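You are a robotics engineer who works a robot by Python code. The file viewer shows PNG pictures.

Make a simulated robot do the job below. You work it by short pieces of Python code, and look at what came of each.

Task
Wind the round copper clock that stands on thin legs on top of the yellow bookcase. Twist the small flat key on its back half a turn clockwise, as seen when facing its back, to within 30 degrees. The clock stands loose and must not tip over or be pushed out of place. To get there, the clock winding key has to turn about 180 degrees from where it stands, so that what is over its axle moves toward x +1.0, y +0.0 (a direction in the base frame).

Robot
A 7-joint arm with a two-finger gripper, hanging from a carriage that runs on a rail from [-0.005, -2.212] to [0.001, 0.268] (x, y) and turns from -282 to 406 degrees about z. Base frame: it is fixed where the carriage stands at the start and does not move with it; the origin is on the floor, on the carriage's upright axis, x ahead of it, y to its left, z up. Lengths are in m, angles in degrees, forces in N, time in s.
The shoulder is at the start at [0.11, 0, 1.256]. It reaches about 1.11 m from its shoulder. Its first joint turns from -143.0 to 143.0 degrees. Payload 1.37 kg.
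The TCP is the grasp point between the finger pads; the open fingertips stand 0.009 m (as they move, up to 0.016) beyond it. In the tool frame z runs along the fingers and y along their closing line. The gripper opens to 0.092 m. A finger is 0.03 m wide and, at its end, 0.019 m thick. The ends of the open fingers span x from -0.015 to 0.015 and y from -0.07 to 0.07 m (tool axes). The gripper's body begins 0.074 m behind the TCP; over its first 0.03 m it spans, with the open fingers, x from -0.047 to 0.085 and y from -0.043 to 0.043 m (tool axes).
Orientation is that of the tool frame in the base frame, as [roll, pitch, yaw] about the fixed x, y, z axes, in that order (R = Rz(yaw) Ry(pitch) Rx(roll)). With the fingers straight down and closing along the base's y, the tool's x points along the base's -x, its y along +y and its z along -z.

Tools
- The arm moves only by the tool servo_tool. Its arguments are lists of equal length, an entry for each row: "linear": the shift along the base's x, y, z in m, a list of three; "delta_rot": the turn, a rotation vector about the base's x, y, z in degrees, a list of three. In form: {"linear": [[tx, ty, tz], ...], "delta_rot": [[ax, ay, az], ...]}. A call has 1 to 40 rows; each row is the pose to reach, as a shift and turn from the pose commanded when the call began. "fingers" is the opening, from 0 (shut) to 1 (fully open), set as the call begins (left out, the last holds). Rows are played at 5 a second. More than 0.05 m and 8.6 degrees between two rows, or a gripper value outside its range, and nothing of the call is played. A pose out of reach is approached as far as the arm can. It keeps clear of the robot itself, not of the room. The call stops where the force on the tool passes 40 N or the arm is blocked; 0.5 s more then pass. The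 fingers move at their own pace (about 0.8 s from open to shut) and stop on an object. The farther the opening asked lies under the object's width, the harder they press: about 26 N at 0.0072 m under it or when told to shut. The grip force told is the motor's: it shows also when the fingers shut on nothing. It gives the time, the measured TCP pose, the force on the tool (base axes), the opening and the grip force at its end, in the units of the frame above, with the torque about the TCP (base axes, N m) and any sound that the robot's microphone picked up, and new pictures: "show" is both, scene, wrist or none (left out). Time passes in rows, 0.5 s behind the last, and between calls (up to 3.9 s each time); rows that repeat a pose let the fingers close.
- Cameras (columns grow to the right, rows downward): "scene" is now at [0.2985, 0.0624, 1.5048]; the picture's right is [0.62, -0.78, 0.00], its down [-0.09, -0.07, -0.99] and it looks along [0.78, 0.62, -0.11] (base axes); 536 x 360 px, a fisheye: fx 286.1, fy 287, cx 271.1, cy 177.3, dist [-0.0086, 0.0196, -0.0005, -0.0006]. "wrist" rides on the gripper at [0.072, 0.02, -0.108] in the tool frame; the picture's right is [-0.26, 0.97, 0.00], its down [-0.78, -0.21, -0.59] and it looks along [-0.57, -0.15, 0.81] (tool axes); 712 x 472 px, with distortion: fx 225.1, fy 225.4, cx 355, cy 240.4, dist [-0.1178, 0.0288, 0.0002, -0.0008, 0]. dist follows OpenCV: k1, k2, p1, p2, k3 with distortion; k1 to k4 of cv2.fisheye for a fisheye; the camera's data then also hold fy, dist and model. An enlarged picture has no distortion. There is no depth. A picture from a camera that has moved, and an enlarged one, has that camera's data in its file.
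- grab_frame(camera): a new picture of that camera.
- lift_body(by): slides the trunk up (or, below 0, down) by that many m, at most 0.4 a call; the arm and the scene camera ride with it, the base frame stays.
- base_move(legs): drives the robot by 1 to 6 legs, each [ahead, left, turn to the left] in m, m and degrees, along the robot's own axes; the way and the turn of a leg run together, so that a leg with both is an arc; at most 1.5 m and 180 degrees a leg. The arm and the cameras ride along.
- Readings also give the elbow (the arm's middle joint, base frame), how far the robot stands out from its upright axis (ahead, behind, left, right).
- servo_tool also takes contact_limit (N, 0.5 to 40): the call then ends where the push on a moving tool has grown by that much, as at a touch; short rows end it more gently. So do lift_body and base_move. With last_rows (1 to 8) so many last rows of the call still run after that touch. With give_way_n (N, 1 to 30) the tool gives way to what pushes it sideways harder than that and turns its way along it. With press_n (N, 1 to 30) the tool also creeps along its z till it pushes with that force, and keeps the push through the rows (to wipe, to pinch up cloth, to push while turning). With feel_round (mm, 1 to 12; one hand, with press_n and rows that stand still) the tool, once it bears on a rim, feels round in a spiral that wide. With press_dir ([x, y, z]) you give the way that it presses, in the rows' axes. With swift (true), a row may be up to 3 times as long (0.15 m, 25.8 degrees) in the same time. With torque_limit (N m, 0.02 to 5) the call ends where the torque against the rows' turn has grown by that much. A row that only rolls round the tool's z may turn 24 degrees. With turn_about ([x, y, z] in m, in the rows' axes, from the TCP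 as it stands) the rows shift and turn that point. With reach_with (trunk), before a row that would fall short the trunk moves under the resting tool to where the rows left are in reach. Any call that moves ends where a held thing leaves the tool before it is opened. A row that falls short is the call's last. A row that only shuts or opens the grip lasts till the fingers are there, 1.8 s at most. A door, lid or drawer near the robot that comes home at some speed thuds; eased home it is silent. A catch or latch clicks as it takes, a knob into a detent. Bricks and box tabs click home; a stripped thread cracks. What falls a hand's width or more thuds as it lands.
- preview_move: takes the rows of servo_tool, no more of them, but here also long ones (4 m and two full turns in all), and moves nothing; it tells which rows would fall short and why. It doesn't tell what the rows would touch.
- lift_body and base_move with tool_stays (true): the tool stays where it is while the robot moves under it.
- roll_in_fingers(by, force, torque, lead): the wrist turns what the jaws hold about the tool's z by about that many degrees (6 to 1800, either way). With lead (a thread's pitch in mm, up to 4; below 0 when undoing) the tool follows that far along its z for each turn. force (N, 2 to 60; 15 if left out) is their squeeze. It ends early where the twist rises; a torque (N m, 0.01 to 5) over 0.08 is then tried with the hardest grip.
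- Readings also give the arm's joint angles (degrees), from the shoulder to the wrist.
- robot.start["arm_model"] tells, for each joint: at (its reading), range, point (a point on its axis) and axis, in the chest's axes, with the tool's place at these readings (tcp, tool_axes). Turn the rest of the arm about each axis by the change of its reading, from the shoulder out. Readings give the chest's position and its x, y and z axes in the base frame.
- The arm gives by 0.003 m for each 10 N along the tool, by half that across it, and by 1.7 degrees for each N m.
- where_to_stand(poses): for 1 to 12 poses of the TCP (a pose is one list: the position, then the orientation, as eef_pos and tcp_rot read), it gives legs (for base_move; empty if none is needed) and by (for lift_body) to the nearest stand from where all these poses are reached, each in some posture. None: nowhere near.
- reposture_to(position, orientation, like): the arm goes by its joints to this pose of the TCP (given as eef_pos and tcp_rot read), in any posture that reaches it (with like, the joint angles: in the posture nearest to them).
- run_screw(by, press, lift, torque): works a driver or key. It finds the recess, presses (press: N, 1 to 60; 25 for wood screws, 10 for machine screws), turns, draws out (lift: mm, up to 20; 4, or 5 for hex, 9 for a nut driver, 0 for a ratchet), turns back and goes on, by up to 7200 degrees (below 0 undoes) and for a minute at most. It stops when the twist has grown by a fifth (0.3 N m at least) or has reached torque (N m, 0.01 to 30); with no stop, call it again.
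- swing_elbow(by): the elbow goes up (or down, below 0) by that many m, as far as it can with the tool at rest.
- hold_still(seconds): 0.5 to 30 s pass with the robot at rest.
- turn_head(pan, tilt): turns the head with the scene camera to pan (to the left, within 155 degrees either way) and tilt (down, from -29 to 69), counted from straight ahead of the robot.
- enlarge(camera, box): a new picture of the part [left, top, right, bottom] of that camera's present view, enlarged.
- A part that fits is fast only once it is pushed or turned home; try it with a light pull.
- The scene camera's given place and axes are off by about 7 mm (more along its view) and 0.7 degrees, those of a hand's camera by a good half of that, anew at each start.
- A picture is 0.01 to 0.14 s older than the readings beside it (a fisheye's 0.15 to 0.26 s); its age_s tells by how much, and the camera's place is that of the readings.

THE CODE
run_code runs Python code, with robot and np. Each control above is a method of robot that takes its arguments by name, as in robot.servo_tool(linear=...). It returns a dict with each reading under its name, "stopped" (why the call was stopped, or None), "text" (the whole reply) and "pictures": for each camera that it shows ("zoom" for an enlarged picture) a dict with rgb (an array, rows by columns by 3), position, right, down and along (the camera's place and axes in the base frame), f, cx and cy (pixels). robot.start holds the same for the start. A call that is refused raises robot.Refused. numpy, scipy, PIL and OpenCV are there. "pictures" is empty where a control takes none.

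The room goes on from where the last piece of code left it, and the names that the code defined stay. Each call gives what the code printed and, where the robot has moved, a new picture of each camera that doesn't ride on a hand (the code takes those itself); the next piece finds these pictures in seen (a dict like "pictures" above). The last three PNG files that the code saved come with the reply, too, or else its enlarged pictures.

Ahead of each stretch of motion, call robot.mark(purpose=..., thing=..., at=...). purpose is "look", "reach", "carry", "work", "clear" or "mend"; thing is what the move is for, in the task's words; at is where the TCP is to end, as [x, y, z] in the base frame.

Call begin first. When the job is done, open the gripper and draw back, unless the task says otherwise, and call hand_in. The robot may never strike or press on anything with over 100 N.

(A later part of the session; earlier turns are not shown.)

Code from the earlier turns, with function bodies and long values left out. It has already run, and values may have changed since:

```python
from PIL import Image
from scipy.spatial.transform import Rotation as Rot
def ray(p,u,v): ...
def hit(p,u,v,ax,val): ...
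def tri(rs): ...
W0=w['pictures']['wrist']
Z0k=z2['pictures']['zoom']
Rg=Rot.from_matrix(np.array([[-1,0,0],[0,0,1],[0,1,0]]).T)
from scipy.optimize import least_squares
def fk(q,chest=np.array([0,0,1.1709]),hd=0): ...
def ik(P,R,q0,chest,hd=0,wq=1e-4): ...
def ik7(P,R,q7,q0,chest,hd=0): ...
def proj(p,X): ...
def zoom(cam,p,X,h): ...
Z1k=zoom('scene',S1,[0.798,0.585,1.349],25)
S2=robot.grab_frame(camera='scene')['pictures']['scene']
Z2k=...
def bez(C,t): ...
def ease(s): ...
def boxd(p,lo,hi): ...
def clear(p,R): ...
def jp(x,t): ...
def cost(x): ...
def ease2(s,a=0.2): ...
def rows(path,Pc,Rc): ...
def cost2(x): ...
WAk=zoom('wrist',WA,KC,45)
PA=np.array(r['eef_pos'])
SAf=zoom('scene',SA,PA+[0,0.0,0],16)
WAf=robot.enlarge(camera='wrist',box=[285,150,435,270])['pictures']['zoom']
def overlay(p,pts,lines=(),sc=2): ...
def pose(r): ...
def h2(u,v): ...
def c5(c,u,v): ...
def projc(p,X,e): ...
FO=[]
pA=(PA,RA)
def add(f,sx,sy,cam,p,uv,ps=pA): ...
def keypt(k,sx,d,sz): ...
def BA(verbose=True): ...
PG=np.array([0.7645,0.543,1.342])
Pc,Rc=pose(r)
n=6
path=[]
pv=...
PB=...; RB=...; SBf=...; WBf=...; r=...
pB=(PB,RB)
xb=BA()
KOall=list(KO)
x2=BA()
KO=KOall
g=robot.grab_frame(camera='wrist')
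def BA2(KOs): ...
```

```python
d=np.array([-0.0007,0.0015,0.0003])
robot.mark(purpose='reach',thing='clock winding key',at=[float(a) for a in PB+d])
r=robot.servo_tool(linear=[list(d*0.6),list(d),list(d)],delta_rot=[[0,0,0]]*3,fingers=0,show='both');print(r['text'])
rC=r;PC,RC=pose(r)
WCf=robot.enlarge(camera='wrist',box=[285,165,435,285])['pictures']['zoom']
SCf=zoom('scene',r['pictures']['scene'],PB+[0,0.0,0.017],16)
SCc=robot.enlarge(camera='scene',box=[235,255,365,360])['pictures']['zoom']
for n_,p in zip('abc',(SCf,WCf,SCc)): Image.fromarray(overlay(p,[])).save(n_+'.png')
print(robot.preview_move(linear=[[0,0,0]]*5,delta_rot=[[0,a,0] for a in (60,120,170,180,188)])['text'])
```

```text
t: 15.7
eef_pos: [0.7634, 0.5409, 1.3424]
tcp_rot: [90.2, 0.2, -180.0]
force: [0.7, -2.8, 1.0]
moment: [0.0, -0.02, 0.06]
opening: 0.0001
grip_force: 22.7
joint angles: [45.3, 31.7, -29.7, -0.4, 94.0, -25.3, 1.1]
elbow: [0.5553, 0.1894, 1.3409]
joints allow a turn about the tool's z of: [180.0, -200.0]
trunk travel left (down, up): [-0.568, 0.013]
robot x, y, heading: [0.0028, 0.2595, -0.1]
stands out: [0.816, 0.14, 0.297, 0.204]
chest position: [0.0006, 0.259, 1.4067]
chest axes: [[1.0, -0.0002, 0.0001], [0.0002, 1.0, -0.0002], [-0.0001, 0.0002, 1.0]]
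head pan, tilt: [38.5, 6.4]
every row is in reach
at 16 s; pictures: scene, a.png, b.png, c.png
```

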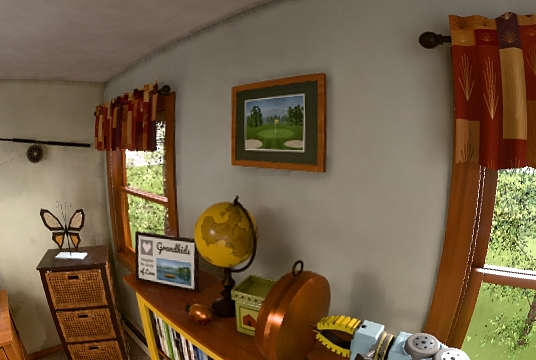

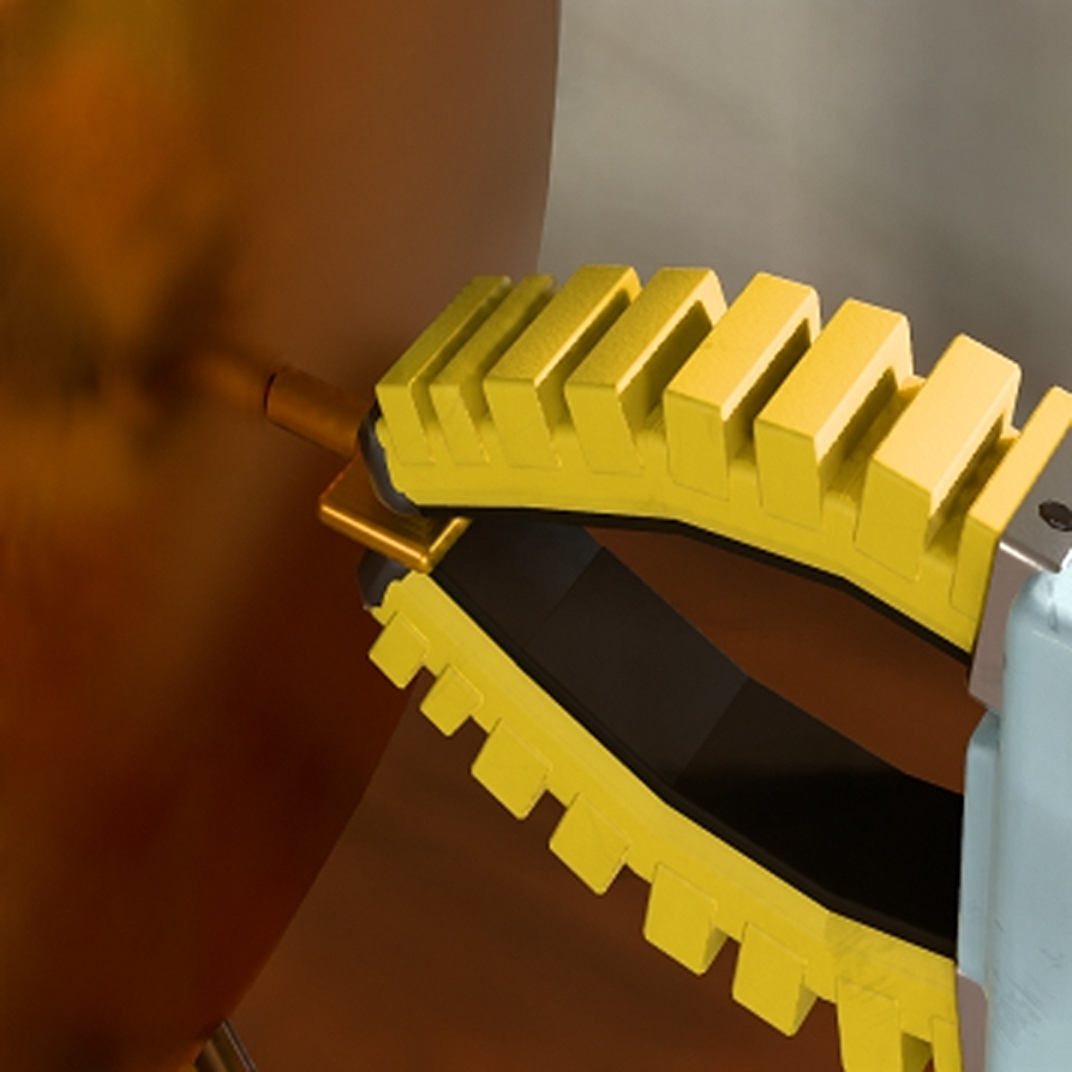

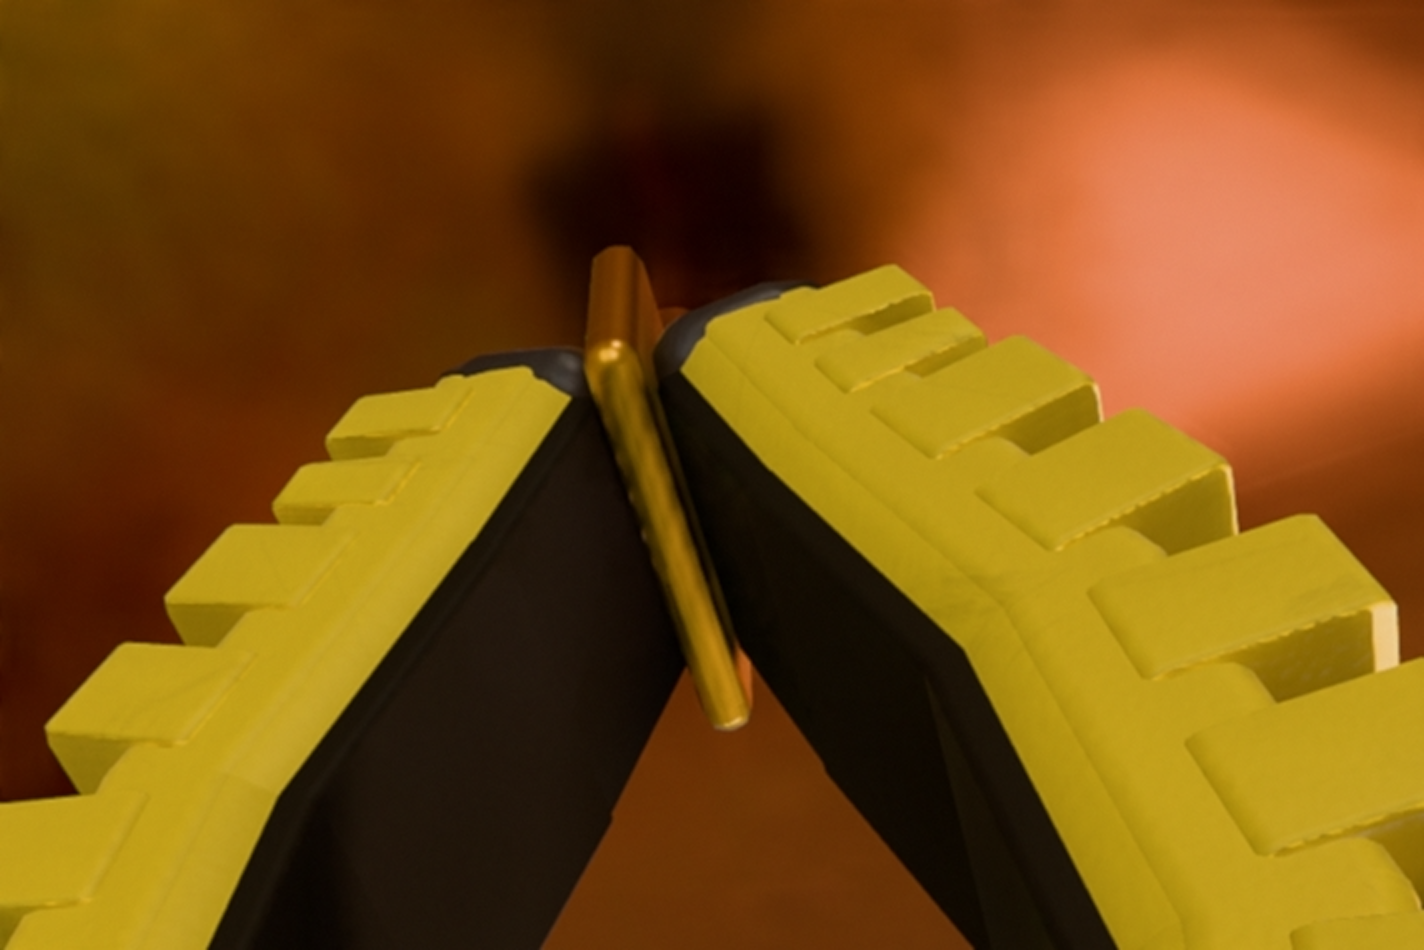

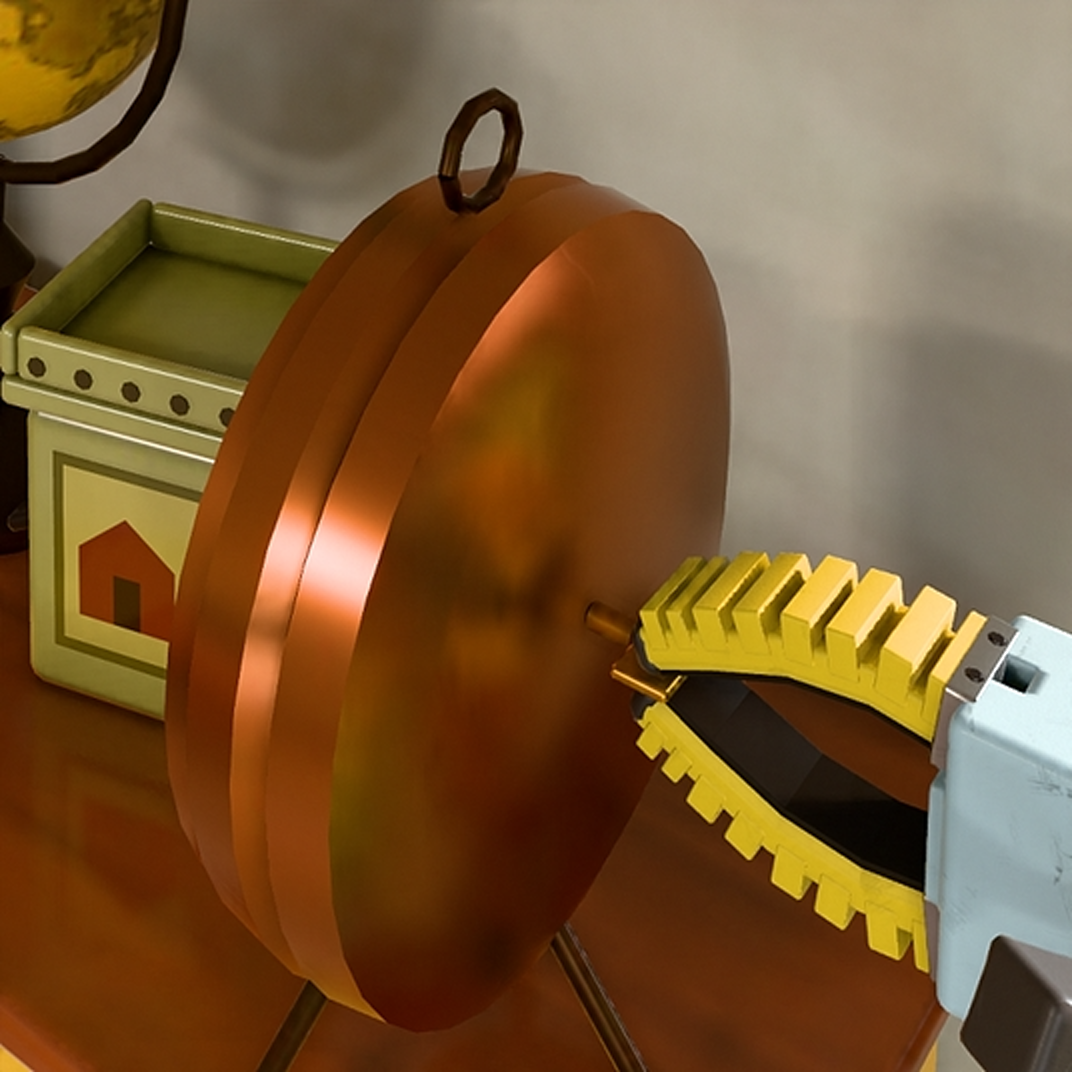

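```python
robot.mark(purpose='work',thing='clock winding key',at=[float(a) for a in PC])
ang=[3,9,17,25.5,34,42.5,51,59.5,68,76,84,90]
r=robot.servo_tool(linear=[[0,0,0]]*len(ang),delta_rot=[[0,a,0] for a in ang],torque_limit=0.4,show='both');print(r['text'])
def look():
    W=robot.enlarge(camera='wrist',box=[285,165,435,285])['pictures']['zoom']
    S=zoom('scene',robot.grab_frame(camera='scene')['pictures']['scene'],PB+[0,0.0,0.017],16)
    Sc=robot.enlarge(camera='scene',box=[235,255,365,360])['pictures']['zoom']
    for n_,p in zip('abc',(S,W,Sc)): Image.fromarray(overlay(p,[])).save(n_+'.png')
    return S,W,Sc
LD=look()
```

```text
t: 18.6
eef_pos: [0.7626, 0.5414, 1.3424]
tcp_rot: [51.4, -89.7, -141.0]
force: [-1.4, -2.6, 0.2]
moment: [0.09, 0.02, 0.0]
opening: 0.0001
grip_force: 22.5
joint angles: [44.9, 32.1, -29.6, -1.0, 95.7, -25.4, 89.1]
elbow: [0.5597, 0.1928, 1.3452]
joints allow a turn about the tool's z of: [90.0, -290.0]
trunk travel left (down, up): [-0.568, 0.013]
robot x, y, heading: [0.0028, 0.2595, -0.1]
stands out: [0.817, 0.14, 0.298, 0.204]
chest position: [0.0013, 0.259, 1.4103]
chest axes: [[1.0, 0.0001, -0.0001], [-0.0001, 1.0, -0.0001], [0.0001, 0.0001, 1.0]]
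head pan, tilt: [38.5, 6.4]
at 19 s; pictures: scene, a.png, b.png, c.png
```

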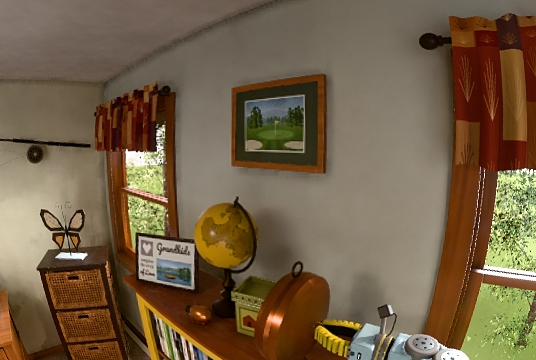

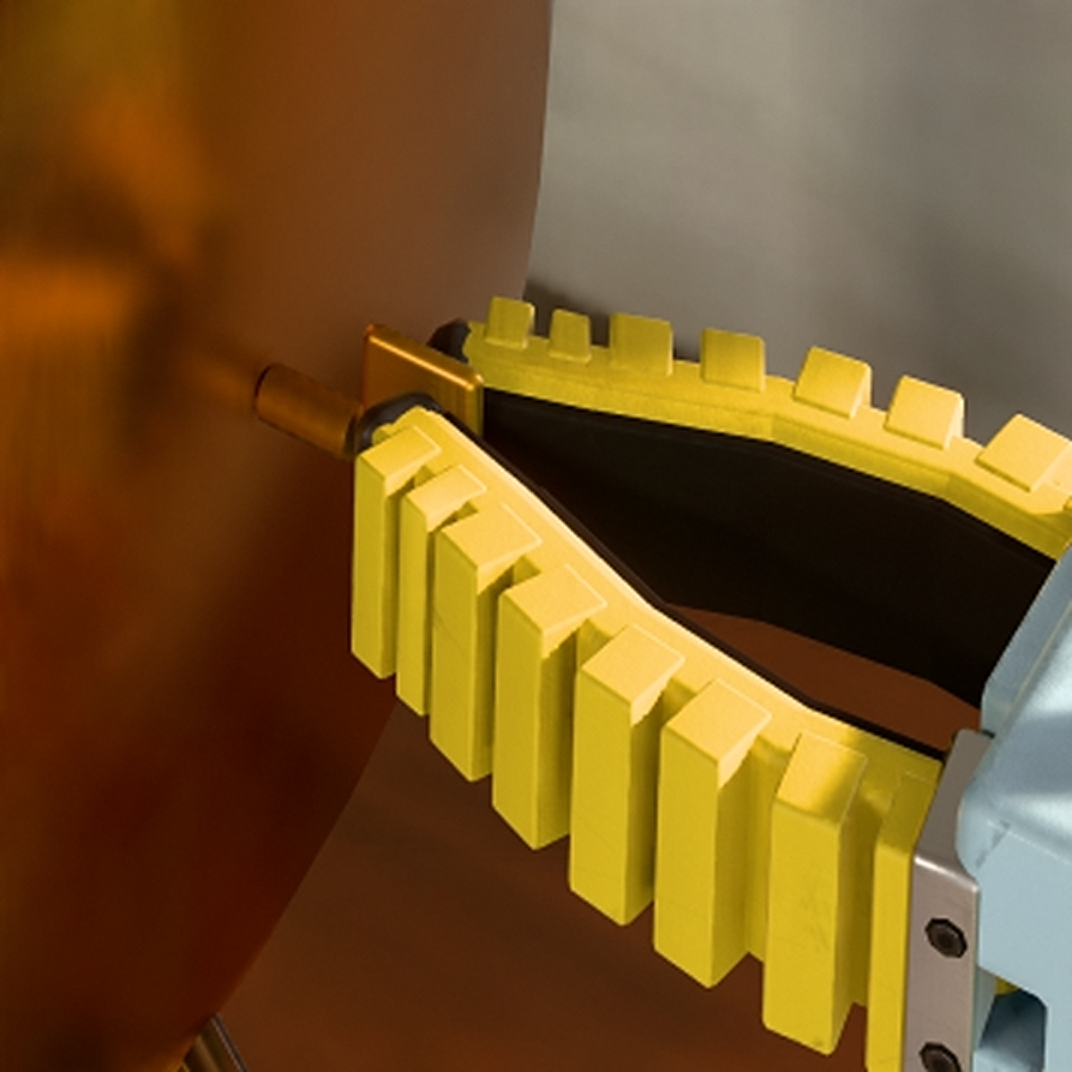

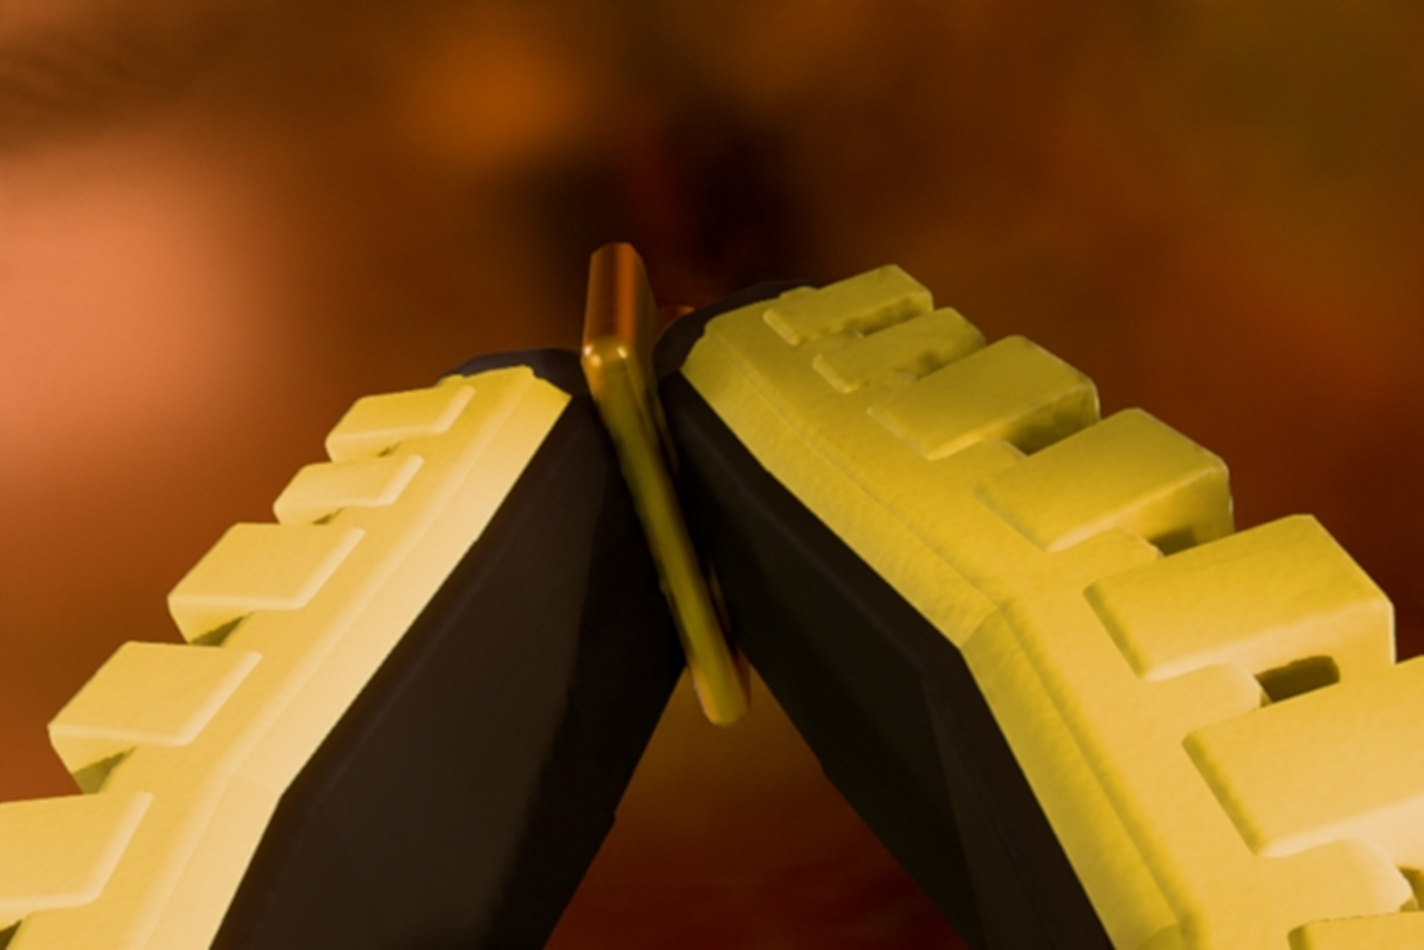

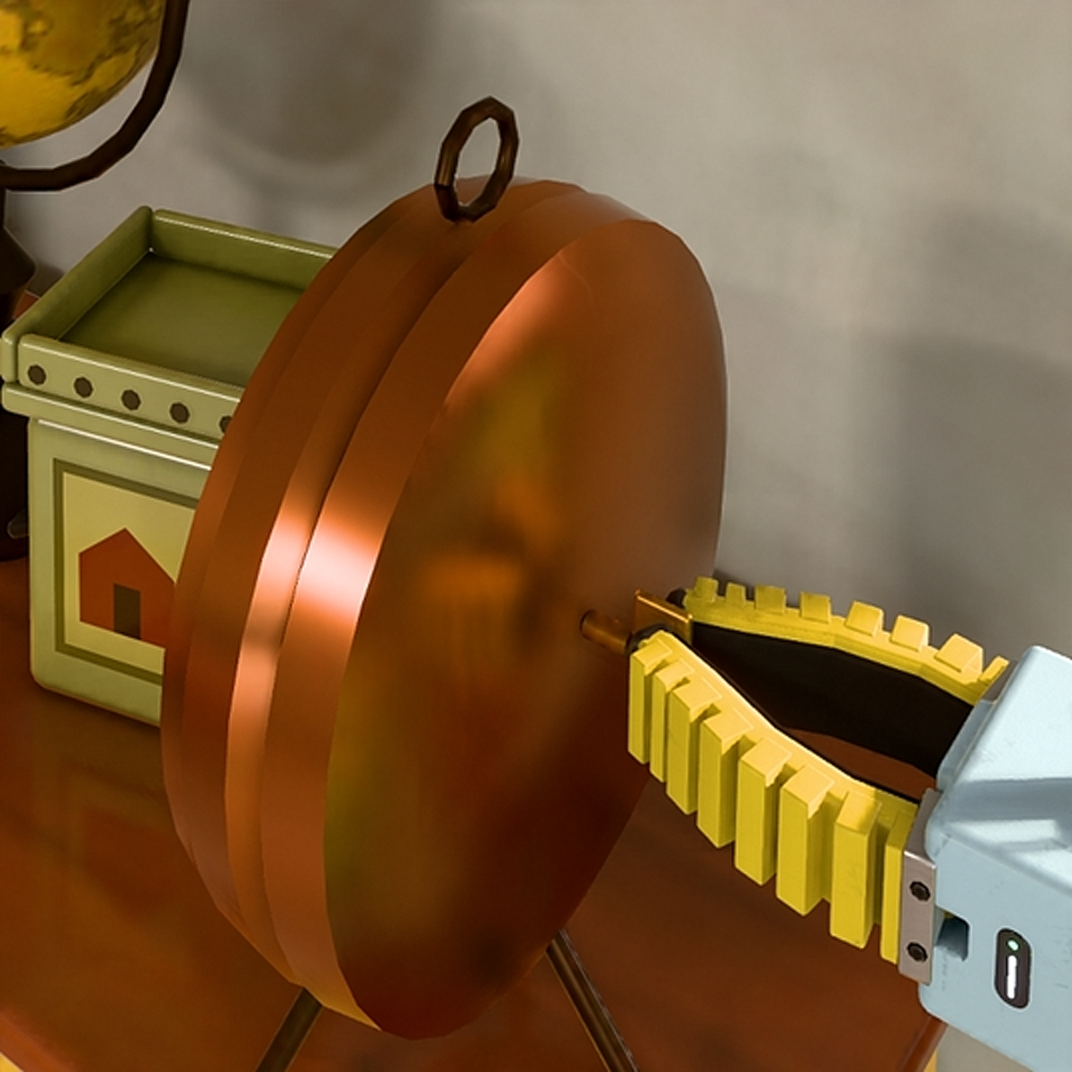

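```python
ang=[5,13,21.5,30,38.5,47,55.5,64,71,77,82,85.5,87.5]
r=robot.servo_tool(linear=[[0,0,0]]*len(ang),delta_rot=[[0,a,0] for a in ang],torque_limit=0.4,show='both');print(r['text'])
PE,RE=pose(r);print('turned',(RE*RC.inv()).as_rotvec(degrees=True))
LE=look()
```

```text
t: 21.5
eef_pos: [0.7629, 0.5421, 1.3427]
tcp_rot: [-90.0, -2.7, 0.0]
force: [0.0, -0.3, -0.5]
moment: [0.0, -0.02, 0.11]
opening: 0.0001
grip_force: 22.5
joint angles: [45.6, 34.1, -30.5, -2.9, 102.3, -25.4, 171.5]
elbow: [0.5574, 0.1954, 1.3632]
joints allow a turn about the tool's z of: [10.0, -360.0]
trunk travel left (down, up): [-0.568, 0.013]
robot x, y, heading: [0.0028, 0.2595, -0.1]
stands out: [0.861, 0.14, 0.298, 0.211]
chest position: [0.0013, 0.2591, 1.4108]
chest axes: [[1.0, 0.0, -0.0001], [0.0, 1.0, 0.0], [0.0001, 0.0, 1.0]]
head pan, tilt: [38.5, 6.4]
turned [  0.0078 177.4997  -0.3098]
at 22 s; pictures: scene, a.png, b.png, c.png
```

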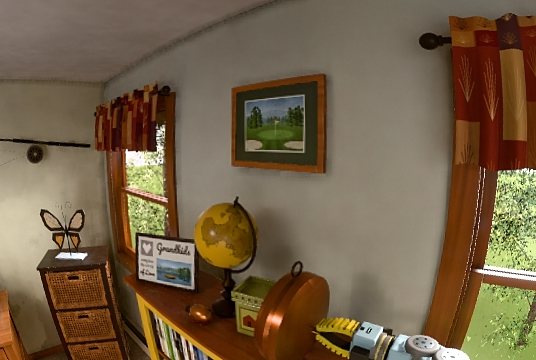

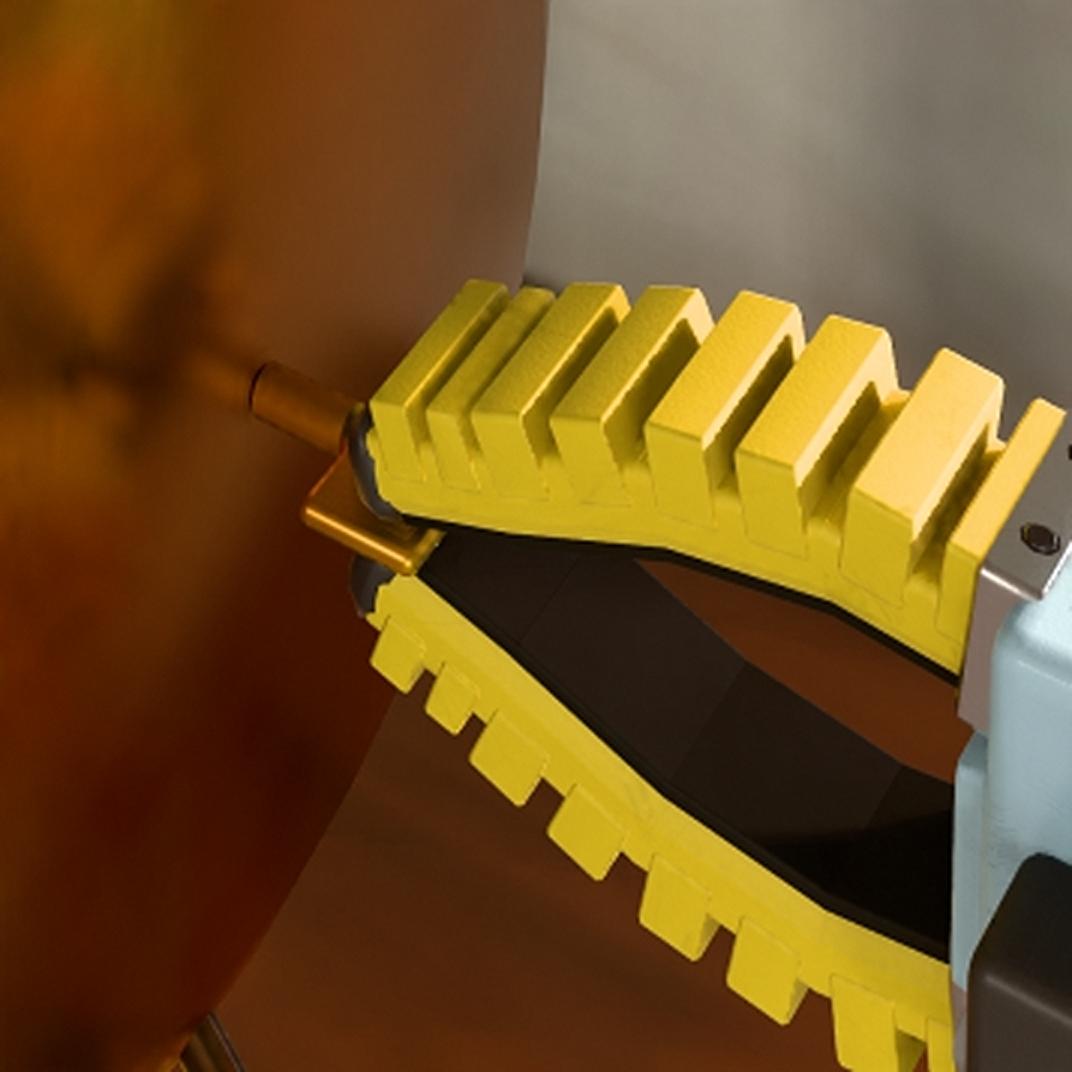

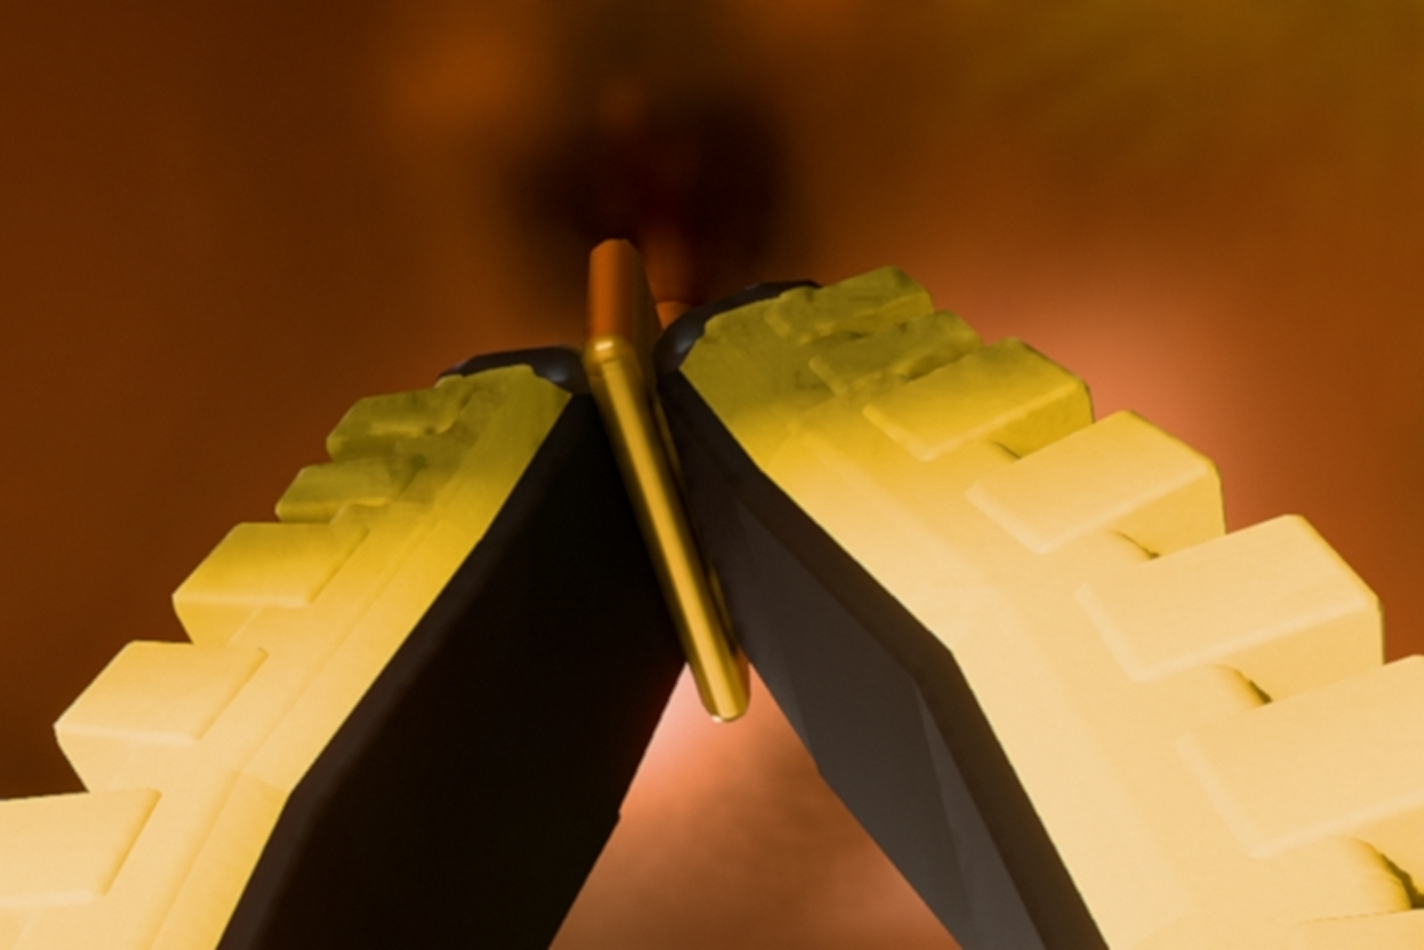

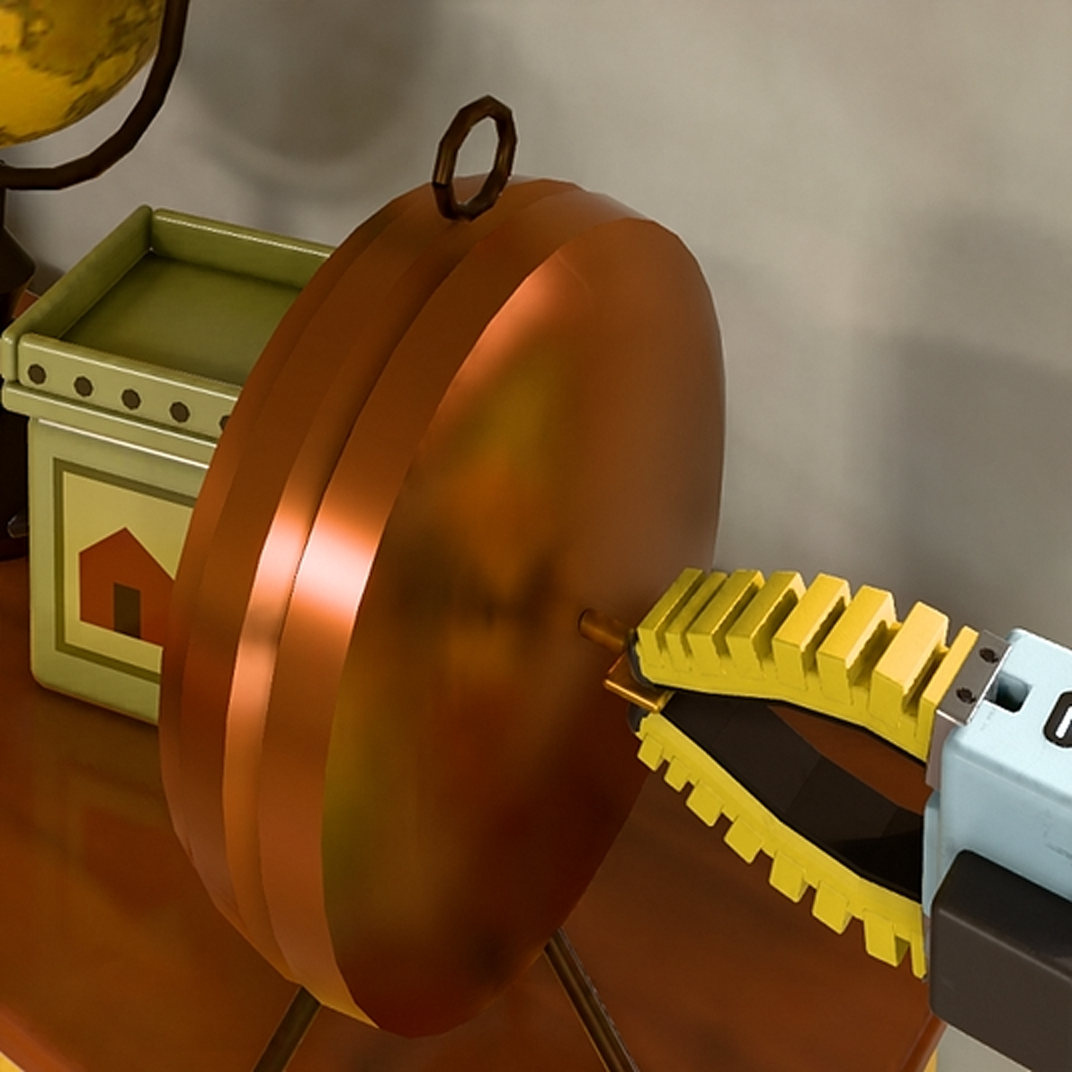

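```python
lin=[[0,0,0]]*3+[[0,-0.004,0],[0,-0.017,0],[-0.002,-0.037,0.002],[-0.008,-0.06,0.007],[-0.015,-0.08,0.012],[-0.02,-0.09,0.015]]
dr=[[0,0,0]]*6+[[0,-4,0],[0,-10,0],[0,-14,0]]
pv=robot.preview_move(linear=lin,delta_rot=dr)['text'];print(pv)
if 'every row' in pv:
    robot.mark(purpose='clear',thing='clock winding key',at=[float(a) for a in PE+np.array(lin[-1])])
    r=robot.servo_tool(linear=lin,delta_rot=dr,fingers=1,show='both');print(r['text'])
    Zf=zoom('scene',S2,[0.798,0.585,1.349],25)
    Wf=robot.grab_frame(camera='wrist')['pictures']['wrist']
    Wfk=zoom('wrist',Wf,[0.763,0.55,1.343],45)
    Image.fromarray(np.hstack([Z2k['rgb'],Zf['rgb']])).save('a.png');Image.fromarray(Wf['rgb']).save('b.png');Image.fromarray(Wfk['rgb']).save('c.png')
```

```text
every row is in reach
t: 24.6
eef_pos: [0.7429, 0.4534, 1.3573]
tcp_rot: [-90.0, -16.7, -0.2]
force: [0.2, -0.5, 0.3]
moment: [0.01, -0.02, 0.03]
opening: 0.0917
grip_force: 0.1
joint angles: [59.2, 32.9, -33.4, -0.7, 98.0, -27.4, 163.8]
elbow: [0.5287, 0.1248, 1.3551]
joints allow a turn about the tool's z of: [10.0, -360.0]
trunk travel left (down, up): [-0.568, 0.013]
robot x, y, heading: [0.0028, 0.2596, -0.1]
stands out: [0.842, 0.14, 0.206, 0.248]
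chest position: [0.002, 0.2586, 1.4107]
chest axes: [[1.0, 0.0002, 0.0], [-0.0002, 1.0, 0.0], [0.0, 0.0, 1.0]]
head pan, tilt: [38.5, 6.4]
at 25 s; pictures: scene, a.png, b.png, c.png
```

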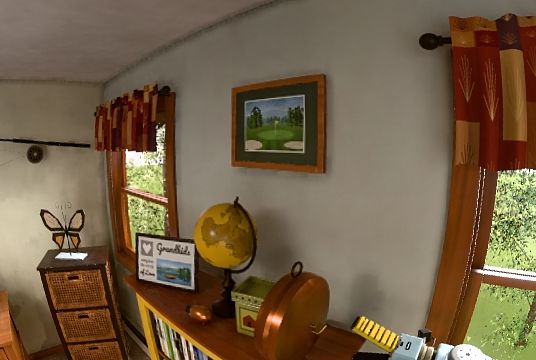

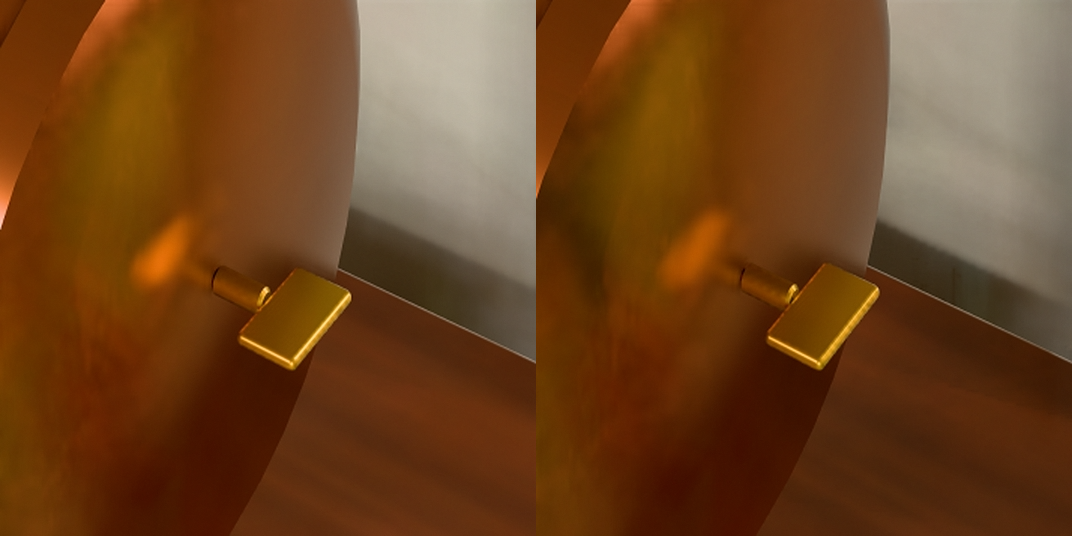

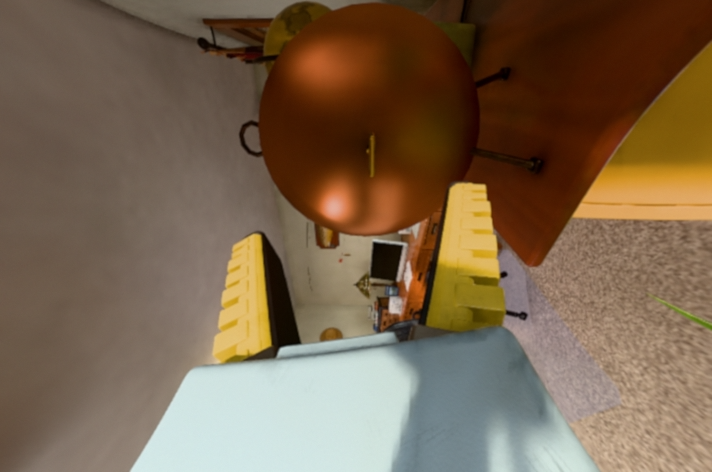

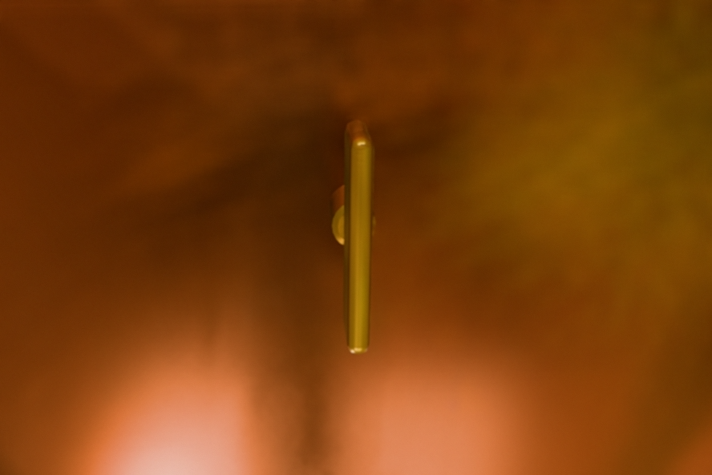

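```python
def tilt(a,b):
    d=a-b;d*=np.sign(d[0]);return np.degrees(np.arctan2(-d[2],d[0]))
print('wrist before',tilt(hit(WAk,224,157,1,.544),hit(WAk,292,355,1,.544)),'after',tilt(hit(Wfk,361,143,1,.545),hit(Wfk,358,351,1,.545)))
print('scene before',tilt(hit(Z2k,294,366,1,.55),hit(Z2k,351,297,1,.55)),'after',tilt(hit(Zf,820-536,366,1,.552),hit(Zf,879-536,291,1,.552)))
print('stem shift',hit(Zf,746-536,279,2,1.358)-hit(Z2k,217,280,2,1.358))
```

```text
wrist before -0.34037192952126627 after -3.311547362835384
scene before -0.45558004065138974 after -2.6106327337957977
stem shift [-0.0011  0.0024  0.    ]
at 25 s; pictures: none, as the robot has not moved
```

Request:
hand_in()

```text
Handed in.
```

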